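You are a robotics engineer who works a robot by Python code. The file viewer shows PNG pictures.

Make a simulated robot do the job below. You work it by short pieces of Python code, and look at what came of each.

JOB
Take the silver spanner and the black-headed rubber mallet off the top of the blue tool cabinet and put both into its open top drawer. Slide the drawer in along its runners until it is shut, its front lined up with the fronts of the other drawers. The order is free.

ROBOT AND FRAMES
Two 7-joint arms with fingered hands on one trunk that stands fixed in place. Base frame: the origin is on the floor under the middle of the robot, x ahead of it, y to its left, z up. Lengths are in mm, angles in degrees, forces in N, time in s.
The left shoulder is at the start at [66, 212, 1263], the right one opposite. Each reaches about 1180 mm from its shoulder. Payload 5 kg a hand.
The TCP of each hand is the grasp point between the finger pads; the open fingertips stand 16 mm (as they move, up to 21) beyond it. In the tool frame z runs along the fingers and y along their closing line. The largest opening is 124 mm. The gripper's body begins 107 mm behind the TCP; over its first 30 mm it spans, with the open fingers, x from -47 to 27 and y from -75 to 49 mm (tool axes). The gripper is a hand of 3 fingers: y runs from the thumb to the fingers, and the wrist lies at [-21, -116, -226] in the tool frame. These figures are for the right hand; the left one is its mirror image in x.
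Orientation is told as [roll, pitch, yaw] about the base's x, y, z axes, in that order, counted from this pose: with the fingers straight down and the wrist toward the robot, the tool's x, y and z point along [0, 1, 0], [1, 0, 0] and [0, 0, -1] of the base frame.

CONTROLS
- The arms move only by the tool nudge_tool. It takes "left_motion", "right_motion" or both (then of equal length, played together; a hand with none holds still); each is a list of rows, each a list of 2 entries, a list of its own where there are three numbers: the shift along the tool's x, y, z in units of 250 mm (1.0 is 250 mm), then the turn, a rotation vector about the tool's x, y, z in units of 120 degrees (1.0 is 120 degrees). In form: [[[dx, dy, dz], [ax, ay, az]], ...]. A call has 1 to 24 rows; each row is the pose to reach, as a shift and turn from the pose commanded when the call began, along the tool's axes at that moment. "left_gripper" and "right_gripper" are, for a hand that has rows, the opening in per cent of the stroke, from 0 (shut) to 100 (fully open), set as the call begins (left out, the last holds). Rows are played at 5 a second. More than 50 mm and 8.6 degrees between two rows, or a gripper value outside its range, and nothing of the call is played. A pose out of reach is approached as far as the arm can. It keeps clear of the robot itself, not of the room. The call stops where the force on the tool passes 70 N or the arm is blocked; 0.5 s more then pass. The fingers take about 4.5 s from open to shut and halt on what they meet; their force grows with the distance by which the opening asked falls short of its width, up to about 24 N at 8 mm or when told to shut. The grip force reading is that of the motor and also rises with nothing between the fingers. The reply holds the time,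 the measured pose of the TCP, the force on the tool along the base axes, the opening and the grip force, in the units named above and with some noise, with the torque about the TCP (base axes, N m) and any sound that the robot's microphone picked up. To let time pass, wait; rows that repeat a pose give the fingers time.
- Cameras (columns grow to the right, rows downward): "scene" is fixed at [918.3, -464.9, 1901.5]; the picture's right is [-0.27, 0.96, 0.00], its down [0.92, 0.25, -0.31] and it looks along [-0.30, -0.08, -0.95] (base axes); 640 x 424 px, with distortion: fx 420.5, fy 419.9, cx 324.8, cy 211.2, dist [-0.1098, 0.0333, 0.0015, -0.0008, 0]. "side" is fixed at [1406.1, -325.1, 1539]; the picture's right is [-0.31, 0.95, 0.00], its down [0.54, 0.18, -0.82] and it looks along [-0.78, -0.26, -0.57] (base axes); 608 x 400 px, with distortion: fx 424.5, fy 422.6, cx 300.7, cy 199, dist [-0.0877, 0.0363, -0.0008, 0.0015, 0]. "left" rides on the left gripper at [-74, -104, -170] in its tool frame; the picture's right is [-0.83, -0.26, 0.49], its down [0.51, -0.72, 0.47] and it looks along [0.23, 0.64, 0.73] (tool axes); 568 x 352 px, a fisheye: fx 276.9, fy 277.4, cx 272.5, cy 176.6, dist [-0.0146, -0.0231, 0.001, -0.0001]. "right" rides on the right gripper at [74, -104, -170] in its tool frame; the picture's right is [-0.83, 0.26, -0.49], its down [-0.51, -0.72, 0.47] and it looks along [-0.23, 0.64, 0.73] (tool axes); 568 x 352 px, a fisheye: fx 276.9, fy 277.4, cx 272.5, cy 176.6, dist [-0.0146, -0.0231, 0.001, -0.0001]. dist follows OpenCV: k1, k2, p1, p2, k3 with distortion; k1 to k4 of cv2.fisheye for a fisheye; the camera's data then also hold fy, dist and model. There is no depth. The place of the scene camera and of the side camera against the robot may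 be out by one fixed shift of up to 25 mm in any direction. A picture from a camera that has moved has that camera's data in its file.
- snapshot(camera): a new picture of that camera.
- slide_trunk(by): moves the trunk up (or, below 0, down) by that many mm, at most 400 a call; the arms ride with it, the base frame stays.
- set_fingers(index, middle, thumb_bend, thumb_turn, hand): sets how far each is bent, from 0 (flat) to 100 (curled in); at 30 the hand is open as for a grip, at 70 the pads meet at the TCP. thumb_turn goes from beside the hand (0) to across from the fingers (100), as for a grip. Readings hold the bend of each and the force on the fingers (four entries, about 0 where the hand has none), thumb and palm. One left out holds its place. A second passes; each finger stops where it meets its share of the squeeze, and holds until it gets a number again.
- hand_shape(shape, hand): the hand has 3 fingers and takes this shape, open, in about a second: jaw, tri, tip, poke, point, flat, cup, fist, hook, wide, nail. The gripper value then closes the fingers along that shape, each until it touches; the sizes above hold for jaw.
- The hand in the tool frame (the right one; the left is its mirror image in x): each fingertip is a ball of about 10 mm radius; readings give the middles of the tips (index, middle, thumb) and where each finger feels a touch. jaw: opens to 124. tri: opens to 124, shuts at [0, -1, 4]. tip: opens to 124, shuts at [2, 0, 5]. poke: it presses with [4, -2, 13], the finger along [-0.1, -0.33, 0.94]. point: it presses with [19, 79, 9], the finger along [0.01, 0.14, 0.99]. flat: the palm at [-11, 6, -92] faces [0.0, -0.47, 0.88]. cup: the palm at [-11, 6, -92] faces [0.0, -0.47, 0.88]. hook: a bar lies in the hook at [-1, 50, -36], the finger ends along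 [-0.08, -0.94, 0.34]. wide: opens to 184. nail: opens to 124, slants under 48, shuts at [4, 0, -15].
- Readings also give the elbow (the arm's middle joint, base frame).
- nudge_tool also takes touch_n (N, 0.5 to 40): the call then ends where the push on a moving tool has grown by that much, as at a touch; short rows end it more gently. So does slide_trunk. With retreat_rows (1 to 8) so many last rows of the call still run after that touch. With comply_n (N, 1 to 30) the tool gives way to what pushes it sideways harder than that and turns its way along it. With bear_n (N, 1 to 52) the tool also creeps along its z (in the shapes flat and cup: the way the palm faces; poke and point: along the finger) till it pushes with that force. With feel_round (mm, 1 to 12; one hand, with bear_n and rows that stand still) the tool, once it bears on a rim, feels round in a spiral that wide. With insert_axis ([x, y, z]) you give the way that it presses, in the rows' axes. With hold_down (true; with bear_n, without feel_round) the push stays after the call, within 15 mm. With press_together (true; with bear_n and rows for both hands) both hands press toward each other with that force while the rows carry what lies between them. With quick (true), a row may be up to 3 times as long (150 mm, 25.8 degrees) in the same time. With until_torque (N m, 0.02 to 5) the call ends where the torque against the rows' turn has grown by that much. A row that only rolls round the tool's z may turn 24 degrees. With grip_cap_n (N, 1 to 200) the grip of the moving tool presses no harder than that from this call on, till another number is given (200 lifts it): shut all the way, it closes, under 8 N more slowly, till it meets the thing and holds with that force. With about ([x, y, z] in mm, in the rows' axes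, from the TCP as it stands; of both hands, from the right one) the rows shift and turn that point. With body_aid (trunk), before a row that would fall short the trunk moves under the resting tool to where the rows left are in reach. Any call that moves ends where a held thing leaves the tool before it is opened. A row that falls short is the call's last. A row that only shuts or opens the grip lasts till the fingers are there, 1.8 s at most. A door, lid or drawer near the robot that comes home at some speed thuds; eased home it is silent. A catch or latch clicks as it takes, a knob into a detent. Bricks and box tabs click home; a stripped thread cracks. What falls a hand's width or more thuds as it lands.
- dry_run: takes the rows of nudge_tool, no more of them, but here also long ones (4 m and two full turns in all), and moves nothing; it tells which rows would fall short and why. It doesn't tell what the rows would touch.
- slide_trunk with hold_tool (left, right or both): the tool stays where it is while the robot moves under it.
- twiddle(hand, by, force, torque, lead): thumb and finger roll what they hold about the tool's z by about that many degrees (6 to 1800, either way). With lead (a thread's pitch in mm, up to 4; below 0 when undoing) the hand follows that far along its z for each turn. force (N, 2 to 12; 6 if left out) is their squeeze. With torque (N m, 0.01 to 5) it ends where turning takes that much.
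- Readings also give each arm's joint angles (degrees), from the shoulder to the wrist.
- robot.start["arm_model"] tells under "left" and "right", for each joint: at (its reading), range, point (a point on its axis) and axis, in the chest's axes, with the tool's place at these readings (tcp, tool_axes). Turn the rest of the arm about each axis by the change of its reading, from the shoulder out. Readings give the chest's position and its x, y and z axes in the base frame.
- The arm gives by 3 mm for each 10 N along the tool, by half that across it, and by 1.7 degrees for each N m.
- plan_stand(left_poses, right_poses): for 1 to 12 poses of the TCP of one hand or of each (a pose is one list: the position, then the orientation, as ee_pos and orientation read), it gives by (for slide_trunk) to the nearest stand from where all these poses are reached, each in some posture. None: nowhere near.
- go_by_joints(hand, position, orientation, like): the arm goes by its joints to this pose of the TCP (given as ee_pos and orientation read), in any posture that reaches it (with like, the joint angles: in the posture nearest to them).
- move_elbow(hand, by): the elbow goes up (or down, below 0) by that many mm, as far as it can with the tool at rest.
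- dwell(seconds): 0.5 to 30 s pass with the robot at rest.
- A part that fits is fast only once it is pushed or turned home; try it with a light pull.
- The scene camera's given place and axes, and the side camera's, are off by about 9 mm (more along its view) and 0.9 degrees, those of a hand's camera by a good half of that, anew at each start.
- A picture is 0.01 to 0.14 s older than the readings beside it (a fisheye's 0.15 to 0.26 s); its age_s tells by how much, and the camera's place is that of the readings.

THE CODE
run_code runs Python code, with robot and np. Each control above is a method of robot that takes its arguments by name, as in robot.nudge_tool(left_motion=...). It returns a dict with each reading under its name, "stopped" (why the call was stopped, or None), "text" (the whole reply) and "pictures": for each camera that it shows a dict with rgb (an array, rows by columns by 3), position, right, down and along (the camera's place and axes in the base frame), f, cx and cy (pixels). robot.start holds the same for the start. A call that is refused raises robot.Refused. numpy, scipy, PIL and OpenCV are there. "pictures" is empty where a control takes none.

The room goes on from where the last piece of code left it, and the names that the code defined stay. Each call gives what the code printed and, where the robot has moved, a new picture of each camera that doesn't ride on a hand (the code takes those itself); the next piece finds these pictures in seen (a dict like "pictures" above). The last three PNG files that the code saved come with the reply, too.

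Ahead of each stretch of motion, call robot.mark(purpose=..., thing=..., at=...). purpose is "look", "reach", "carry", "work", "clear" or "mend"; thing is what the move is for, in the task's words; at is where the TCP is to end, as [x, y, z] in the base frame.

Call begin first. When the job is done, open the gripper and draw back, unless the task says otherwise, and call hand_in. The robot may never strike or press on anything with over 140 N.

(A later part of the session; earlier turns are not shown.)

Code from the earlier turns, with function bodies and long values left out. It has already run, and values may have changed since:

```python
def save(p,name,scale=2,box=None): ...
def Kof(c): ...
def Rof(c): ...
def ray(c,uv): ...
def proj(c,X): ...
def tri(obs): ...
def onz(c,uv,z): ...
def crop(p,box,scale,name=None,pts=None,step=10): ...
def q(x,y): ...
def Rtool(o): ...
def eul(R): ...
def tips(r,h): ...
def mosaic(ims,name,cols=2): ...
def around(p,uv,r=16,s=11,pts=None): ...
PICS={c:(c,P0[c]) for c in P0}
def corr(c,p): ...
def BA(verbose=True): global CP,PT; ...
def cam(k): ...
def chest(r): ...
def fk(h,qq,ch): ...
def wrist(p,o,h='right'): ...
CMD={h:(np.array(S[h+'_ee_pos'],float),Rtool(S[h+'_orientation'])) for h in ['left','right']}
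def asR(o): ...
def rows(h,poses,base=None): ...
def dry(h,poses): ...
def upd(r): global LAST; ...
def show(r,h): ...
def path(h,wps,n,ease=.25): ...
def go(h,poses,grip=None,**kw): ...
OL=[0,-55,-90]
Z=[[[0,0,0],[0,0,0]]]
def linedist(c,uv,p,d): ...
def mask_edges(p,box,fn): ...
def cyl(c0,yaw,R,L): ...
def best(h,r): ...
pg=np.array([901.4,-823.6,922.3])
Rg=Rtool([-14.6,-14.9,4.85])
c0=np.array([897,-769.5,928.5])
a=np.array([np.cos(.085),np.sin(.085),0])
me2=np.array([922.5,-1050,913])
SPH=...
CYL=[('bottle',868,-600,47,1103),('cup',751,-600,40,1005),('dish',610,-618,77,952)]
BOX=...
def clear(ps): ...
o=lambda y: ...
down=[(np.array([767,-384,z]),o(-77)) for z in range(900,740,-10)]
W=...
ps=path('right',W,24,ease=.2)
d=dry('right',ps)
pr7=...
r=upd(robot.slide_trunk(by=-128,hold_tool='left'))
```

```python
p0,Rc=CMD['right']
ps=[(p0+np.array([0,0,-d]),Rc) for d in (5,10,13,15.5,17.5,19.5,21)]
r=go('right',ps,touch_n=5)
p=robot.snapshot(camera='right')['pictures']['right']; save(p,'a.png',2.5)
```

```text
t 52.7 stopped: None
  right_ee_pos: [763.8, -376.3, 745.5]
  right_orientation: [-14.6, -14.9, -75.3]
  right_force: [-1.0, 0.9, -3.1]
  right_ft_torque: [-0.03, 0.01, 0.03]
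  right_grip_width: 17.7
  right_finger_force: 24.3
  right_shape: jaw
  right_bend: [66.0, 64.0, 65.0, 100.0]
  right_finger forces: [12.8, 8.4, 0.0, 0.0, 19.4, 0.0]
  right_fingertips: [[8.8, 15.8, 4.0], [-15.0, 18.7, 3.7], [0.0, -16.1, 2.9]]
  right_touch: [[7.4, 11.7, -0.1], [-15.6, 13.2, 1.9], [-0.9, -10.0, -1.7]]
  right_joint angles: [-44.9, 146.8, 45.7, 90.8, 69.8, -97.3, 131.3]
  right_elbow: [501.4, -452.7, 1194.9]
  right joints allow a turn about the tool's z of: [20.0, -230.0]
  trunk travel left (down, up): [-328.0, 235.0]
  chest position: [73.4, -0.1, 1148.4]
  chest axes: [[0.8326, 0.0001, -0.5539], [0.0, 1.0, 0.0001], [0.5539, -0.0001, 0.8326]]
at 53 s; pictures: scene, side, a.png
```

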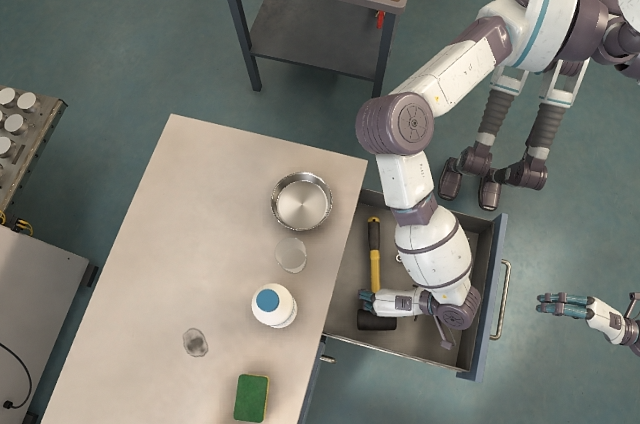

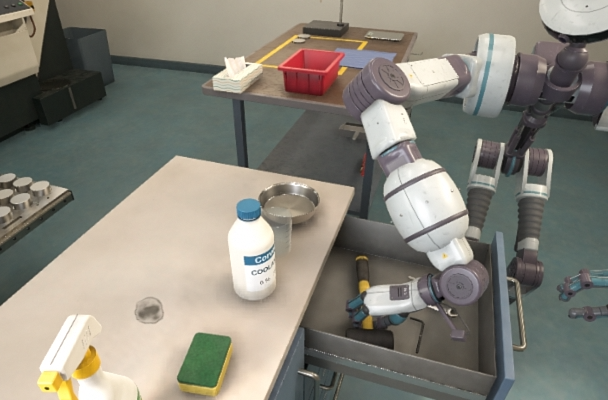

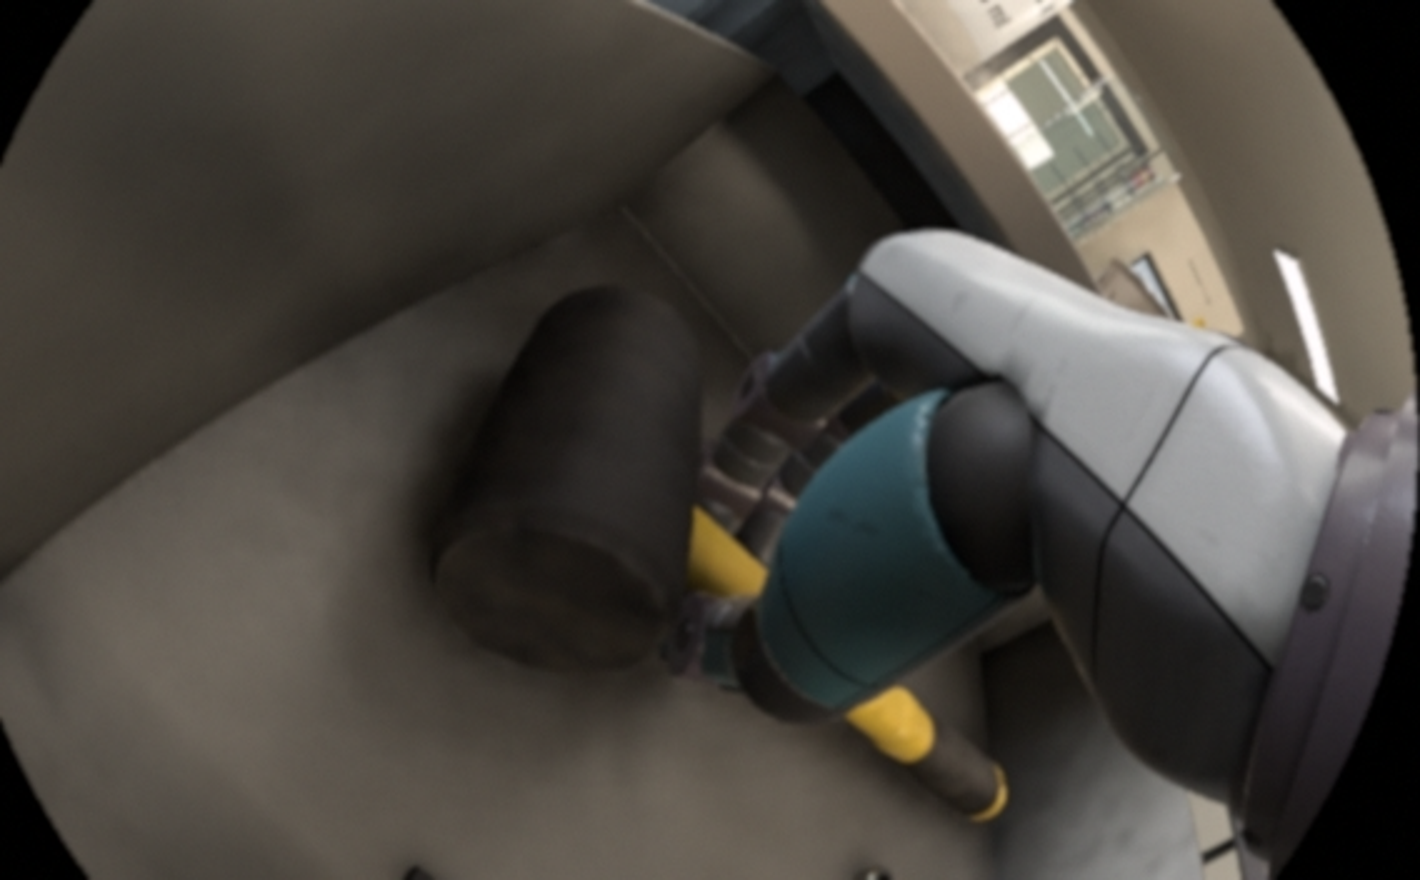

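```python
robot.mark(purpose='clear',thing='black-headed rubber mallet',at=[590,-500,1080])
p0,Rc=CMD['right']
r=go('right',[(p0+np.array([0,0,d]),Rc) for d in (-.5,-.5,0,1,2.5,4)],grip=36)
print(r['right_finger forces'])
if r['right_grip_width']>30 and max(r['right_finger forces'])<1.5:
    ps=path('right',[([763,-375,830],o(-75)),([745,-380,970],o(-70)),([590,-500,1080],[-8,-8,-45])],15,ease=.25); print(clear(ps))
    r=go('right',ps,grip=60)
    pl2=robot.snapshot(camera='left')['pictures']['left']; save(pl2,'a.png',2.5); R8=r
    p3=robot.snapshot(camera='scene')['pictures']['scene']; crop(p3,(240,150,540,400),4,'b.png',step=50)
```

```text
t 55.4 stopped: None
  right_ee_pos: [765.8, -377.5, 753.2]
  right_orientation: [-14.6, -14.7, -75.3]
  right_force: [-1.0, -0.4, 3.6]
  right_ft_torque: [0.16, 0.04, 0.09]
  right_grip_width: 46.4
  right_finger_force: 0.0
  right_shape: jaw
  right_bend: [56.0, 56.0, 55.0, 100.0]
  right_finger forces: [0.1, 0.0, 0.1, 0.0, 4.0, 0.0]
  right_fingertips: [[7.9, 32.5, 4.7], [-14.4, 31.5, 5.9], [1.3, -37.2, 3.0]]
  right_touch: [-, -, [5.5, -41.1, 17.6]]
  right_joint angles: [-44.4, 146.5, 45.8, 90.8, 70.0, -97.2, 130.5]
  right_elbow: [498.6, -452.5, 1198.5]
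  right joints allow a turn about the tool's z of: [20.0, -230.0]
  trunk travel left (down, up): [-328.0, 235.0]
  chest position: [72.0, -0.9, 1148.6]
  chest axes: [[0.833, -0.0001, -0.5533], [0.0, 1.0, -0.0001], [0.5533, 0.0001, 0.833]]
[0.1, 0.0, 0.1, 0.0, 4.0, 0.0]
at 55 s; pictures: scene, side
```

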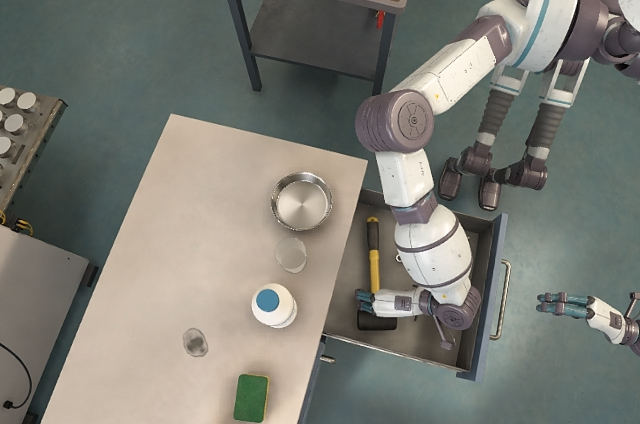

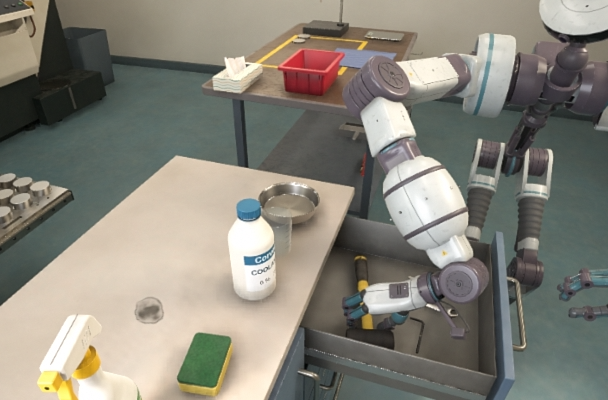

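```python
ps=path('right',[([764,-376,830],o(-75)),([745,-380,970],o(-70)),([590,-500,1080],[-8,-8,-45])],15,ease=.25); print(clear(ps))
r=go('right',ps,grip=60)
pl2=robot.snapshot(camera='left')['pictures']['left']; save(pl2,'a.png',2.5); R8=r
p3=robot.snapshot(camera='scene')['pictures']['scene']; crop(p3,(240,150,540,400),4,'b.png',step=50)
```

```text
max step 44.1 mm 4.9 deg
{'bottle': (131, 'head'), 'cup': (105, 'head'), 'dish': (67, 'handle'), 'top': (25, 'handle'), 'near': (26, 'handle'), 'far': (26, 'head'), 'front': (54, 'wrist')}
t 59.0 stopped: None
  right_ee_pos: [586.3, -498.0, 1074.8]
  right_orientation: [-7.9, -8.3, -45.1]
  right_force: [0.1, -1.4, -0.1]
  right_ft_torque: [-0.03, 0.04, -0.02]
  right_grip_width: 73.5
  right_finger_force: 0.1
  right_shape: jaw
  right_bend: [46.0, 46.0, 47.0, 99.0]
  right_finger forces: [0.0, 0.1, 0.0, 0.0, 0.0, 0.1]
  right_fingertips: [[8.9, 46.1, 4.5], [-15.1, 46.8, 5.4], [0.8, -49.0, 2.6]]
  right_joint angles: [3.7, 99.7, 46.9, 129.3, 60.7, -102.5, 81.1]
  right_elbow: [162.9, -680.6, 1216.0]
  right joints allow a turn about the tool's z of: [100.0, -250.0]
  trunk travel left (down, up): [-328.0, 235.0]
  chest position: [72.9, 0.6, 1148.0]
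  chest axes: [[0.8324, -0.0002, -0.5541], [0.0002, 1.0, -0.0002], [0.5541, 0.0001, 0.8324]]
at 59 s; pictures: scene, side, a.png, b.png
```

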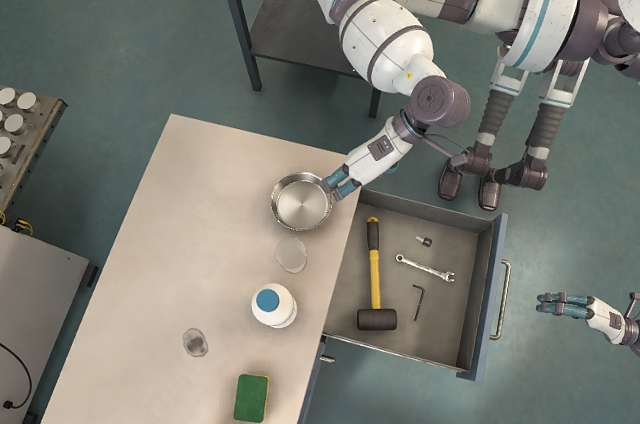

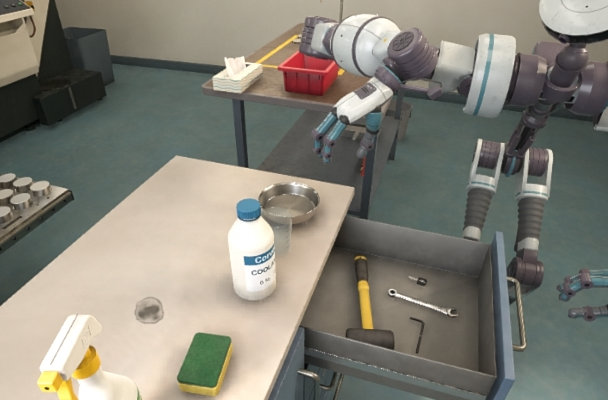

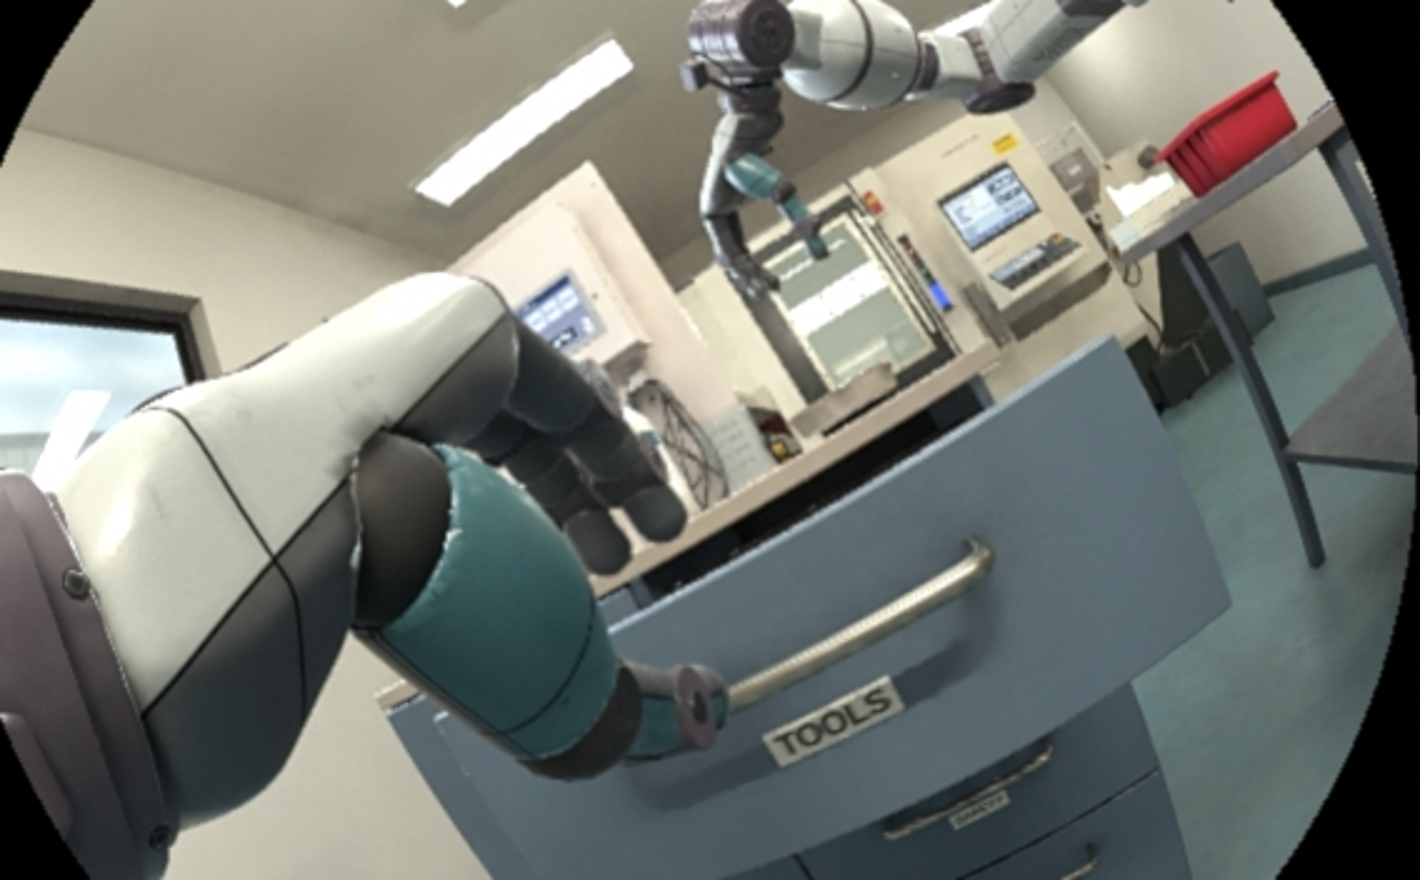

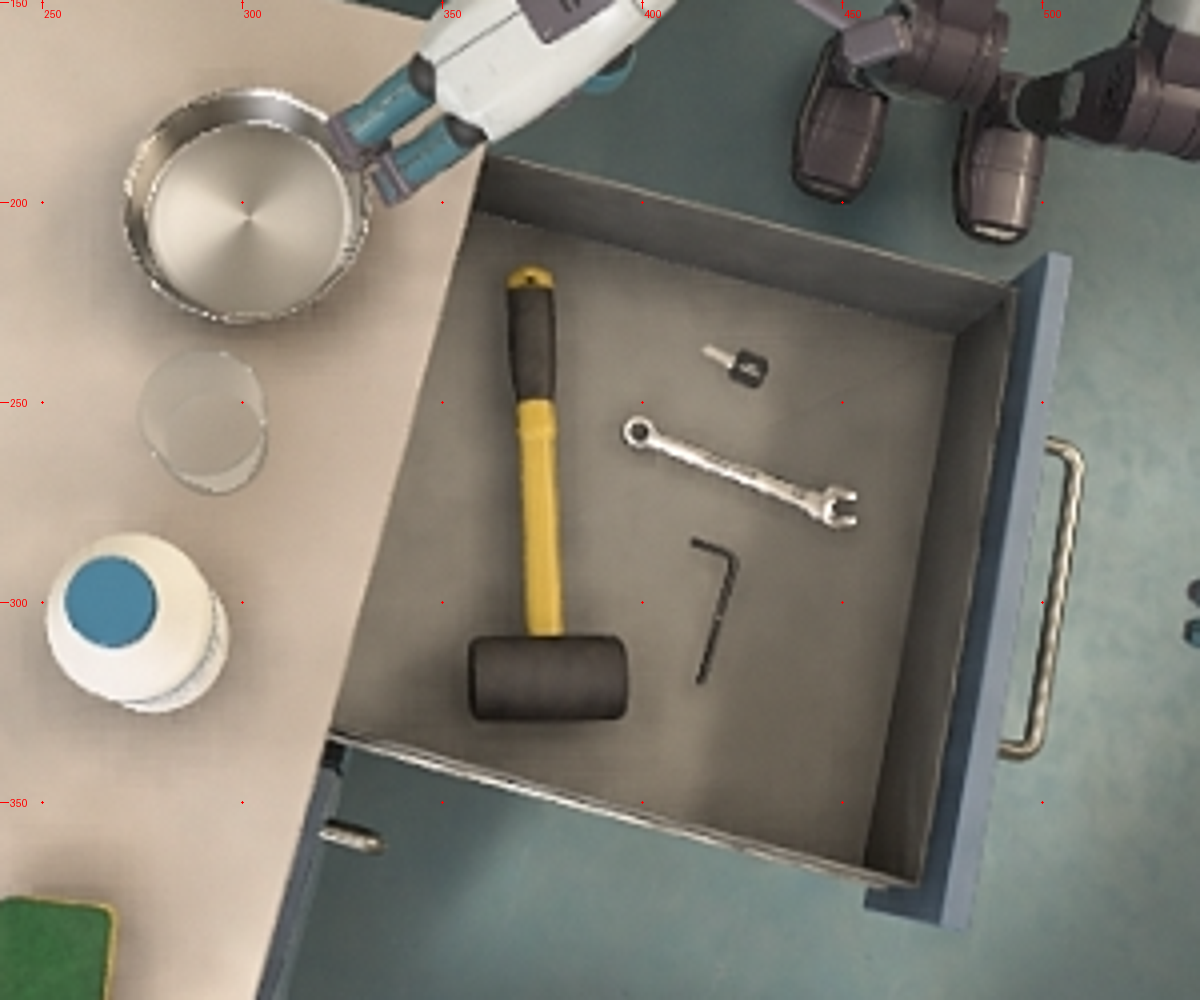

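```python
PICS['l2']=('left',pl2)
def bar(obs):
    A=[];b=[]
    for c,uv in obs:
        o_,d=ray(c,uv); n=np.cross(d,[1,0,0]); n/=np.linalg.norm(n); A.append(n[1:]); b.append(n@o_)
    x=np.linalg.lstsq(np.array(A),np.array(b),rcond=None)[0]; return x.round(1),(np.array(A)@x-b).round(1)
print(bar([(cam('scene'),(503,299)),(cam('side'),(520,313)),(cam('left'),(339.7,298)),(cam('l2'),q(862,634))]))
PICS['r7']=('right',pr7)
print(tri([(cam('side'),(303.7,329)),(cam('scene'),(324.6,343)),(cam('left'),(450.5,101.5)),(cam('r7'),q(497,208))]))
print(dry('left',[([695,-62,822],OL),([695,-250,822],OL),([695,-450,822],OL),([695,-340,890],OL)]))
```

```text
(array([-61.7, 820. ]), array([-0.7,  0.3,  0.4, -0.1]))
(array([ 913.98077041, -480.11389492,  870.16435701]), [array([ 0.7, -0.6]), array([-0.8, -0.5]), array([-0.1,  0.2]), array([-1.7, -0.8])])
every row is in reach
left fingertips at the last pose, as now bent (base frame): [[686.0, -362.0, 914.0], [709.0, -362.0, 914.0], [694.0, -324.0, 861.0]]
at 59 s; pictures: scene, side
```

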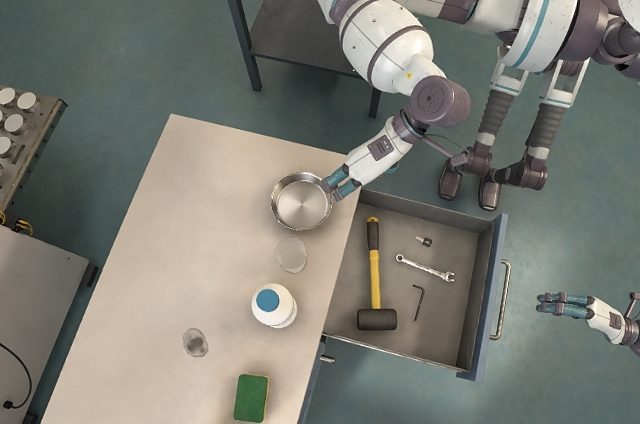

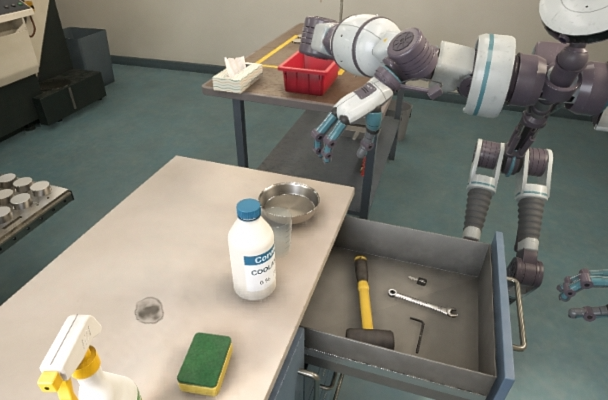

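```python
robot.mark(purpose='reach',thing='top drawer',at=[693,-61,821])
r=go('left',path('left',[([693,-61,820.7],OL)],7),grip=24)
if max(r['left_finger forces'])<1.5:
    r=upd(robot.nudge_tool(left_motion=Z,left_gripper=0)); show(r,'left')
p=robot.snapshot(camera='left')['pictures']['left']; save(p,'a.png',2.5)
```

```text
max step 19.0 mm 0.0 deg
t 60.9 stopped: None
  left_ee_pos: [692.6, -61.1, 821.3]
  left_orientation: [-0.2, -55.0, -89.9]
  left_force: [0.5, 1.3, -0.1]
  left_ft_torque: [0.0, -0.02, 0.03]
  left_grip_width: 30.5
  left_finger_force: 0.0
  left_shape: jaw
  left_bend: [61.0, 60.0, 60.0, 100.0]
  left_finger forces: [0.1, 0.0, 0.1, 0.0, 0.0, 0.0]
  left_fingertips: [[-7.9, 24.1, 5.8], [14.9, 24.5, 4.7], [0.2, -25.8, 3.8]]
  left_joint angles: [68.4, 31.3, -42.3, 93.1, 130.2, -52.6, -79.0]
  left_elbow: [350.9, 437.9, 805.7]
  left joints allow a turn about the tool's z of: [130.0, -50.0]
  trunk travel left (down, up): [-328.0, 235.0]
  chest position: [72.9, 0.4, 1147.8]
  chest axes: [[0.8324, -0.0001, -0.5542], [0.0001, 1.0, 0.0], [0.5542, 0.0, 0.8324]]
t 62.7 stopped: None
  left_ee_pos: [693.5, -61.0, 822.1]
  left_orientation: [-0.1, -55.0, -90.0]
  left_force: [0.6, -1.1, -0.4]
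  left_mean force: [0.11, -0.63, 0.21]
  left_ft_torque: [0.0, -0.07, 0.02]
  left_grip_width: 7.4
  left_finger_force: 23.8
  left_shape: jaw
  left_bend: [69.0, 68.0, 68.0, 100.0]
  left_finger forces: [12.4, 8.7, 0.0, 0.0, 21.2, 0.0]
  left_fingertips: [[-8.3, 13.2, 3.7], [14.4, 13.6, 5.2], [0.5, -13.8, 3.1]]
  left_touch: [[-8.3, 6.4, 2.3], [15.5, 6.9, 3.8], [0.9, -5.8, 3.1]]
  left_joint angles: [68.4, 31.2, -42.3, 93.0, 130.2, -52.6, -79.1]
  left_elbow: [350.9, 437.9, 805.7]
  left joints allow a turn about the tool's z of: [130.0, -50.0]
  trunk travel left (down, up): [-328.0, 235.0]
  chest position: [72.9, 0.3, 1147.8]
  chest axes: [[0.8324, 0.0, -0.5542], [0.0, 1.0, 0.0001], [0.5542, 0.0, 0.8324]]
at 63 s; pictures: scene, side, a.png
```

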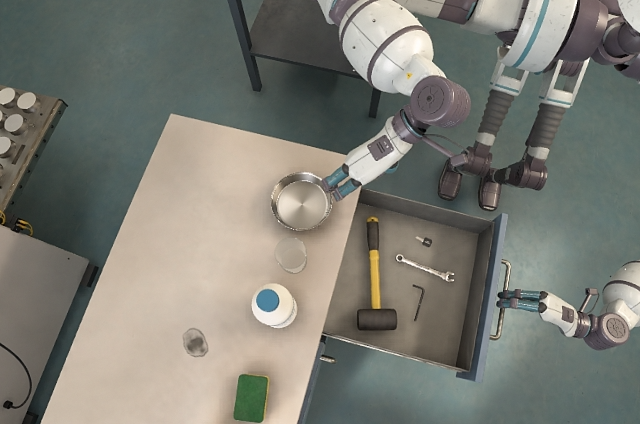

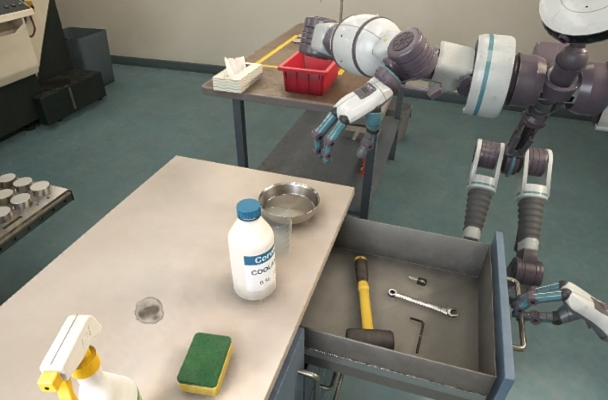

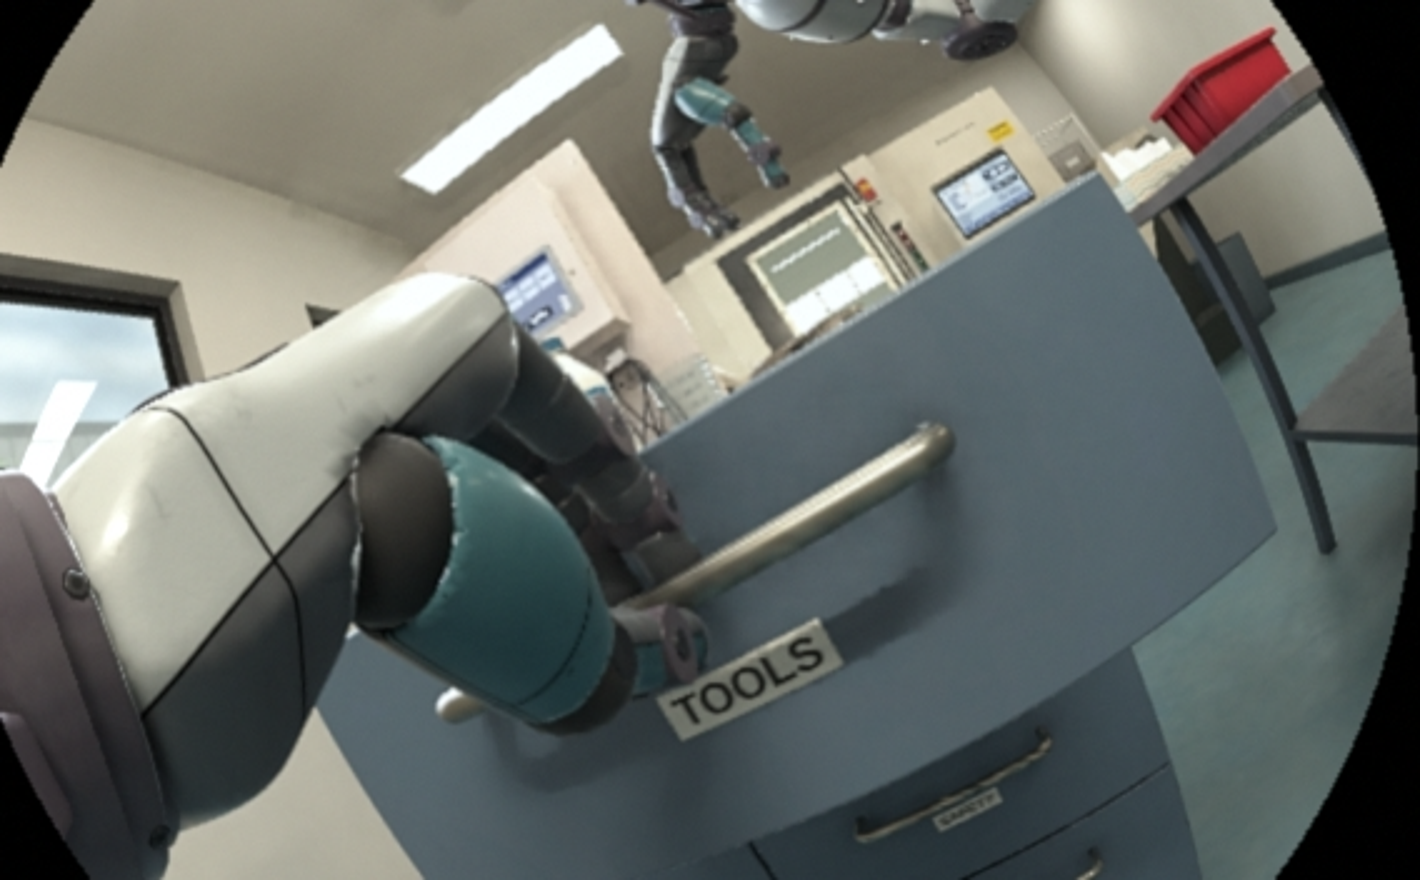

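```python
robot.mark(purpose='work',thing='top drawer',at=[693,-441,821])
CMD['left']=(np.array([693,-61,821.5]),Rtool([-0.1,-55,-89.95]))
r=go('left',path('left',[([693,-419,821.5],CMD['left'][1])],22,ease=.25))
p=robot.snapshot(camera='left')['pictures']['left']; save(p,'a.png',2.5)
```

```text
max step 21.6 mm 0.0 deg
t 67.4 stopped: None
  left_ee_pos: [693.2, -416.8, 821.2]
  left_orientation: [-0.1, -55.0, -90.0]
  left_force: [-0.4, 3.4, 1.3]
  left_ft_torque: [0.02, -0.03, 0.0]
  left_grip_width: 6.9
  left_finger_force: 23.8
  left_shape: jaw
  left_bend: [70.0, 68.0, 68.0, 100.0]
  left_finger forces: [13.5, 8.7, 0.1, 0.0, 23.4, 0.0]
  left_fingertips: [[-9.1, 11.9, 3.4], [14.7, 12.4, 5.4], [-1.0, -14.2, 3.0]]
  left_touch: [[-7.6, 4.5, 2.9], [15.6, 5.4, 4.0], [-0.5, -6.3, 2.4]]
  left_joint angles: [78.5, -0.3, -56.8, 72.9, 117.1, -36.3, -76.7]
  left_elbow: [439.5, 181.0, 813.7]
  left joints allow a turn about the tool's z of: [130.0, -60.0]
  trunk travel left (down, up): [-328.0, 235.0]
  chest position: [72.6, 0.8, 1148.3]
  chest axes: [[0.8327, -0.0002, -0.5537], [0.0, 1.0, -0.0003], [0.5537, 0.0003, 0.8327]]
at 67 s; pictures: scene, side, a.png
```

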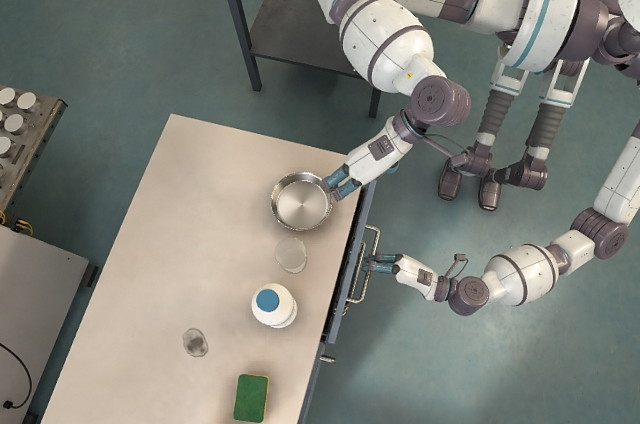

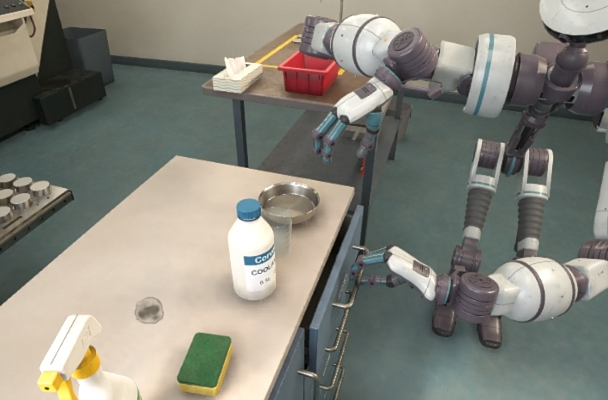

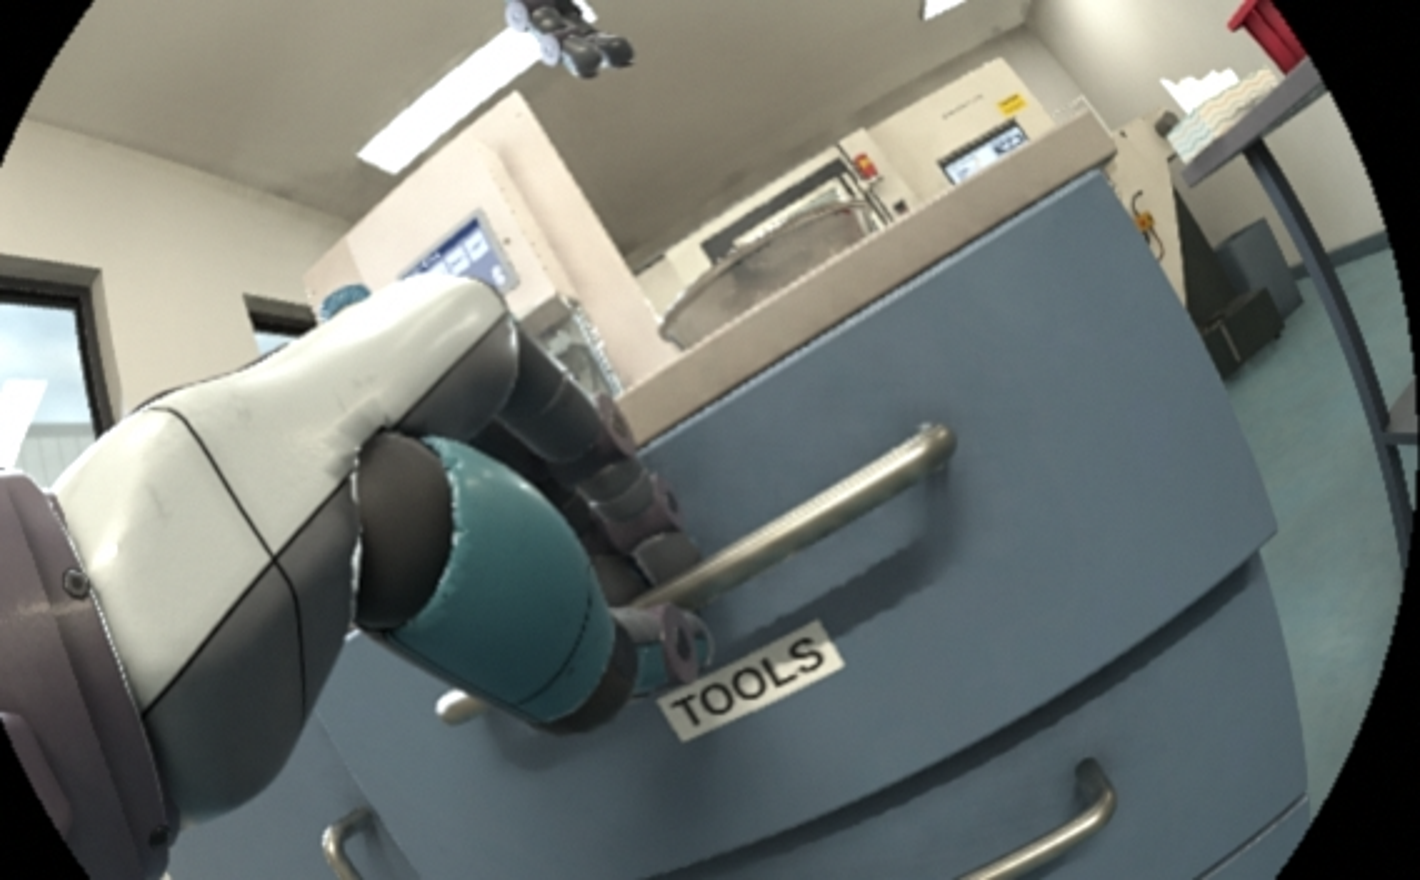

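```python
p0,Rc=CMD['left']
r=go('left',[(p0+np.array([0,-d,0]),Rc) for d in (5,10,15,19,22,24.5,27,29,31,33)],touch_n=10)
p=robot.snapshot(camera='left')['pictures']['left']; save(p,'a.png',2.5)
p2=robot.snapshot(camera='side')['pictures']['side']; p3=robot.snapshot(camera='scene')['pictures']['scene']
mosaic([crop(p3,(295,270,385,385),8),crop(p2,(275,280,365,400),8)],'b.png')
p=robot.snapshot(camera='right')['pictures']['right']; save(p,'c.png',2.5)
```

```text
t 69.6 stopped: stopped in row 9 (left hand): the force on the tool changed by as much as was asked; the commanded pose now lies on the row's line, as far along as the tool got
  left_ee_pos: [692.3, -443.5, 820.1]
  left_orientation: [-0.1, -55.1, -89.9]
  left_force: [0.2, -0.4, -0.4]
  left_ft_torque: [-0.02, -0.02, -0.07]
  left_grip_width: 7.2
  left_finger_force: 23.7
  left_shape: jaw
  left_bend: [70.0, 69.0, 68.0, 100.0]
  left_finger forces: [12.8, 8.5, 0.0, 0.0, 22.4, 0.1]
  left_fingertips: [[-7.0, 10.8, 3.6], [16.5, 10.5, 3.7], [0.7, -13.9, 2.7]]
  left_touch: [[-6.8, 4.9, 1.6], [16.3, 5.3, 1.8], [0.1, -7.3, 1.4]]
  left_joint angles: [82.3, -1.3, -62.6, 69.8, 125.5, -32.5, -81.5]
  left_elbow: [458.4, 167.1, 831.9]
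  left joints allow a turn about the tool's z of: [130.0, -60.0]
  trunk travel left (down, up): [-328.0, 236.0]
  chest position: [73.1, 0.4, 1148.0]
  chest axes: [[0.8324, 0.0, -0.5542], [0.0, 1.0, 0.0], [0.5542, 0.0, 0.8324]]
  heard: click
  stopped in row 9 (left hand): the force on the tool changed by as much as was asked; the commanded pose now lies on the row's line, as far along as the tool got
at 70 s; pictures: scene, side, a.png, b.png, c.png
```

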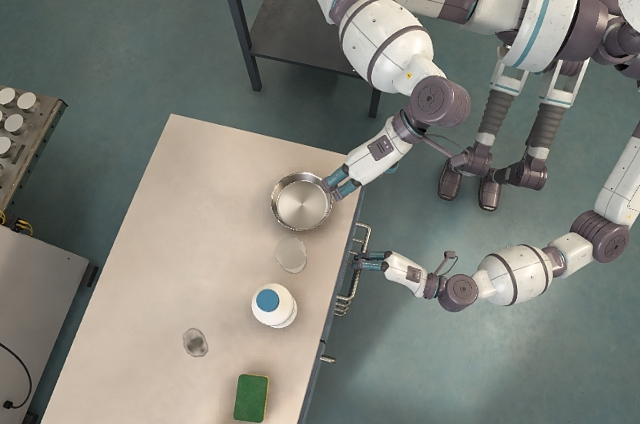

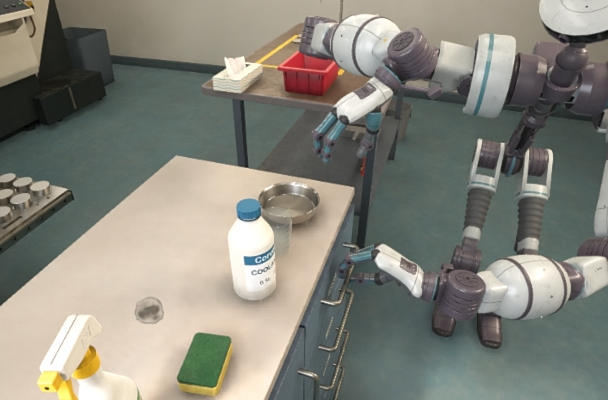

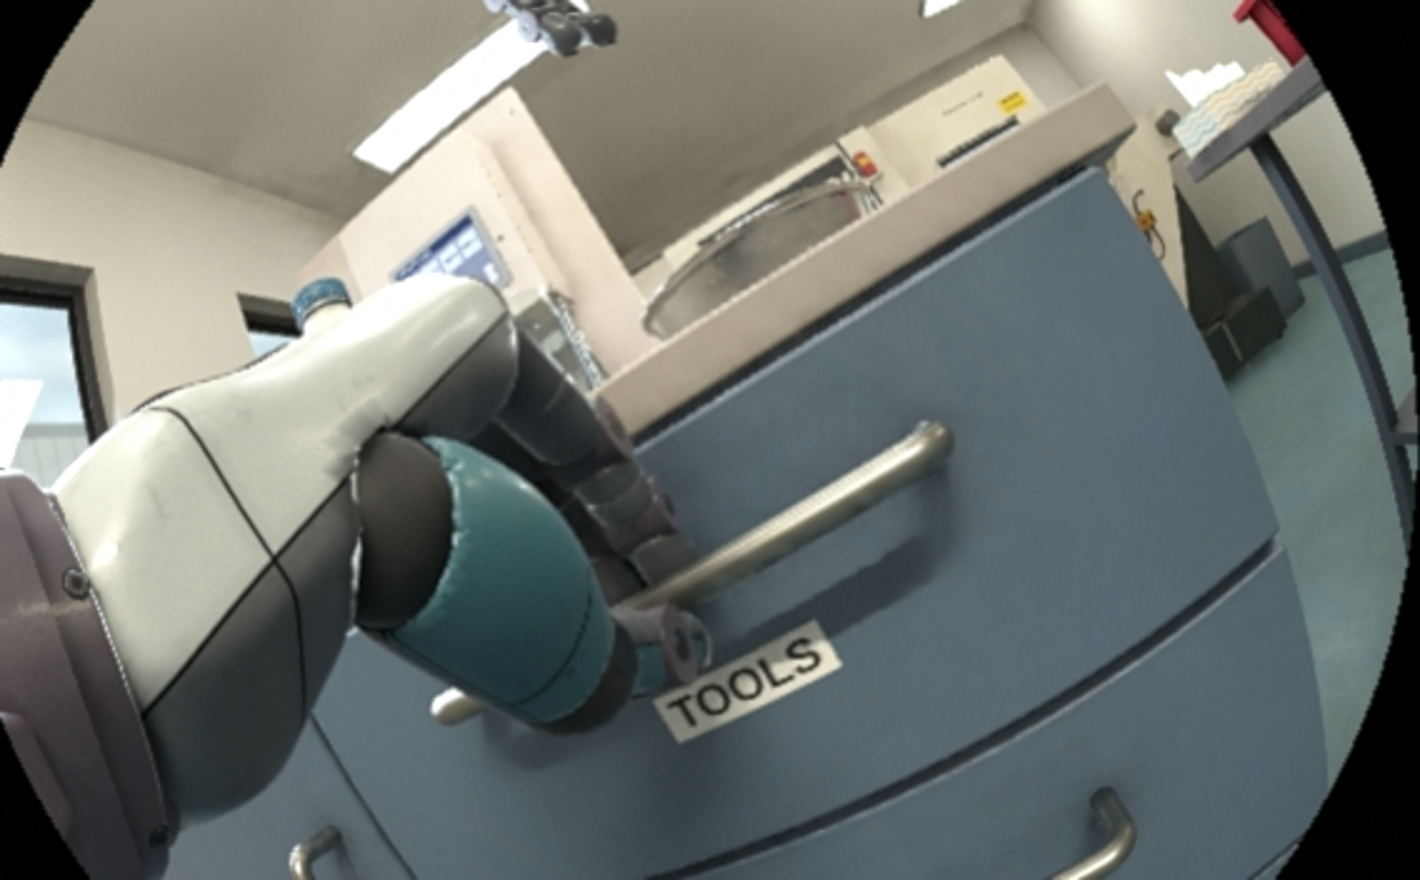

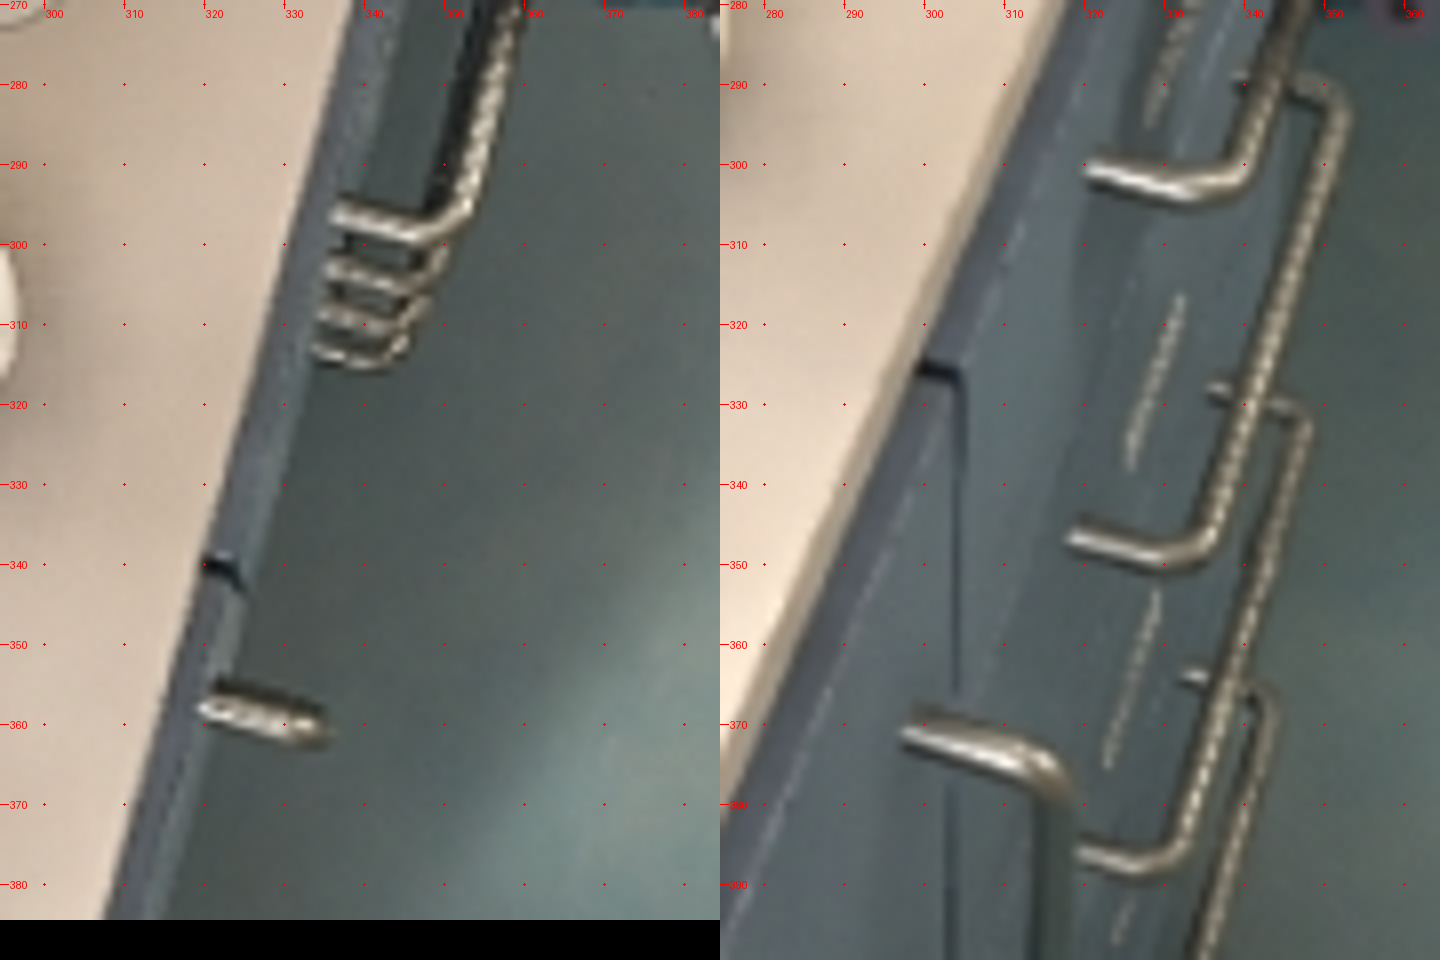

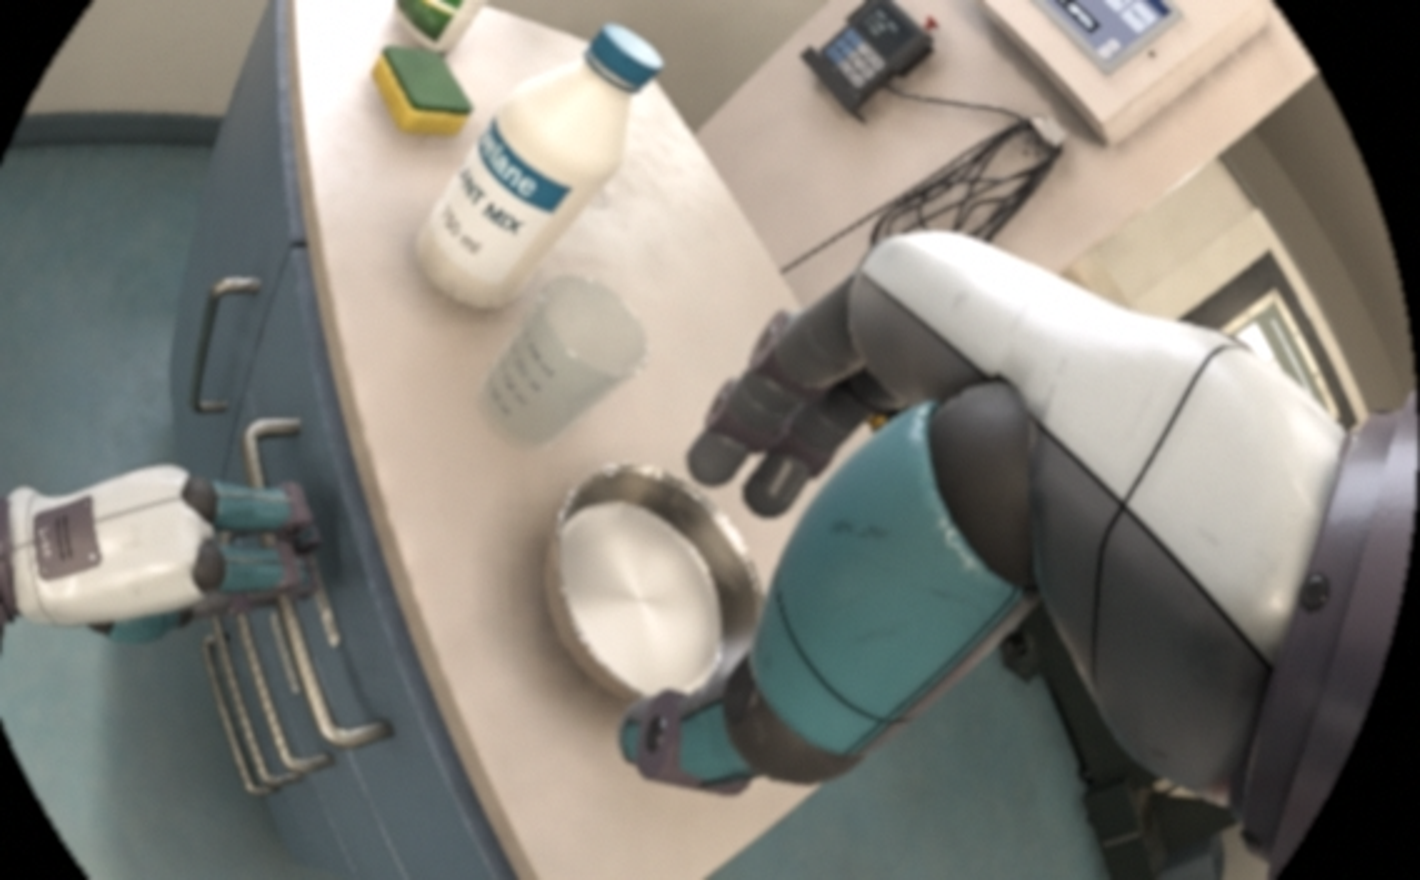

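```python
robot.mark(purpose='clear',thing='top drawer',at=[692,-329,900])
r=upd(robot.nudge_tool(left_motion=[[[0,0,-d/250],[0,0,0]] for d in (0,0,0,3,12,30,55,82,108,128,140)],left_gripper=60)); show(r,'left')
pe=robot.snapshot(camera='right')['pictures']['right']
mosaic([crop(p,(85,60,165,200),7),crop(pe,(85,60,165,200),7)],'a.png')
p2=robot.snapshot(camera='side')['pictures']['side']; p3=robot.snapshot(camera='scene')['pictures']['scene']
mosaic([crop(p3,(295,270,385,385),8),crop(p2,(275,280,365,400),8)],'b.png')
save(robot.snapshot(camera='left')['pictures']['left'],'c.png',2.5)
```

```text
t 74.3 stopped: None
  left_ee_pos: [694.1, -327.1, 900.5]
  left_orientation: [-0.2, -55.0, -89.8]
  left_force: [0.5, -0.2, -0.8]
  left_ft_torque: [0.05, 0.03, 0.02]
  left_grip_width: 74.8
  left_finger_force: 0.0
  left_shape: jaw
  left_bend: [46.0, 45.0, 46.0, 100.0]
  left_finger forces: [0.0, 0.1, 0.0, 0.0, 0.0, 0.0]
  left_fingertips: [[-9.3, 46.7, 4.9], [14.8, 48.4, 4.9], [-0.2, -47.8, 3.2]]
  left_joint angles: [86.7, 13.2, -63.0, 86.9, 125.6, -30.7, -69.5]
  left_elbow: [476.7, 289.9, 864.0]
  left joints allow a turn about the tool's z of: [140.0, -60.0]
  trunk travel left (down, up): [-328.0, 236.0]
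  chest position: [73.0, 0.4, 1148.0]
  chest axes: [[0.8324, 0.0, -0.5542], [0.0, 1.0, 0.0], [0.5542, 0.0, 0.8324]]
at 74 s; pictures: scene, side, a.png, b.png, c.png
```

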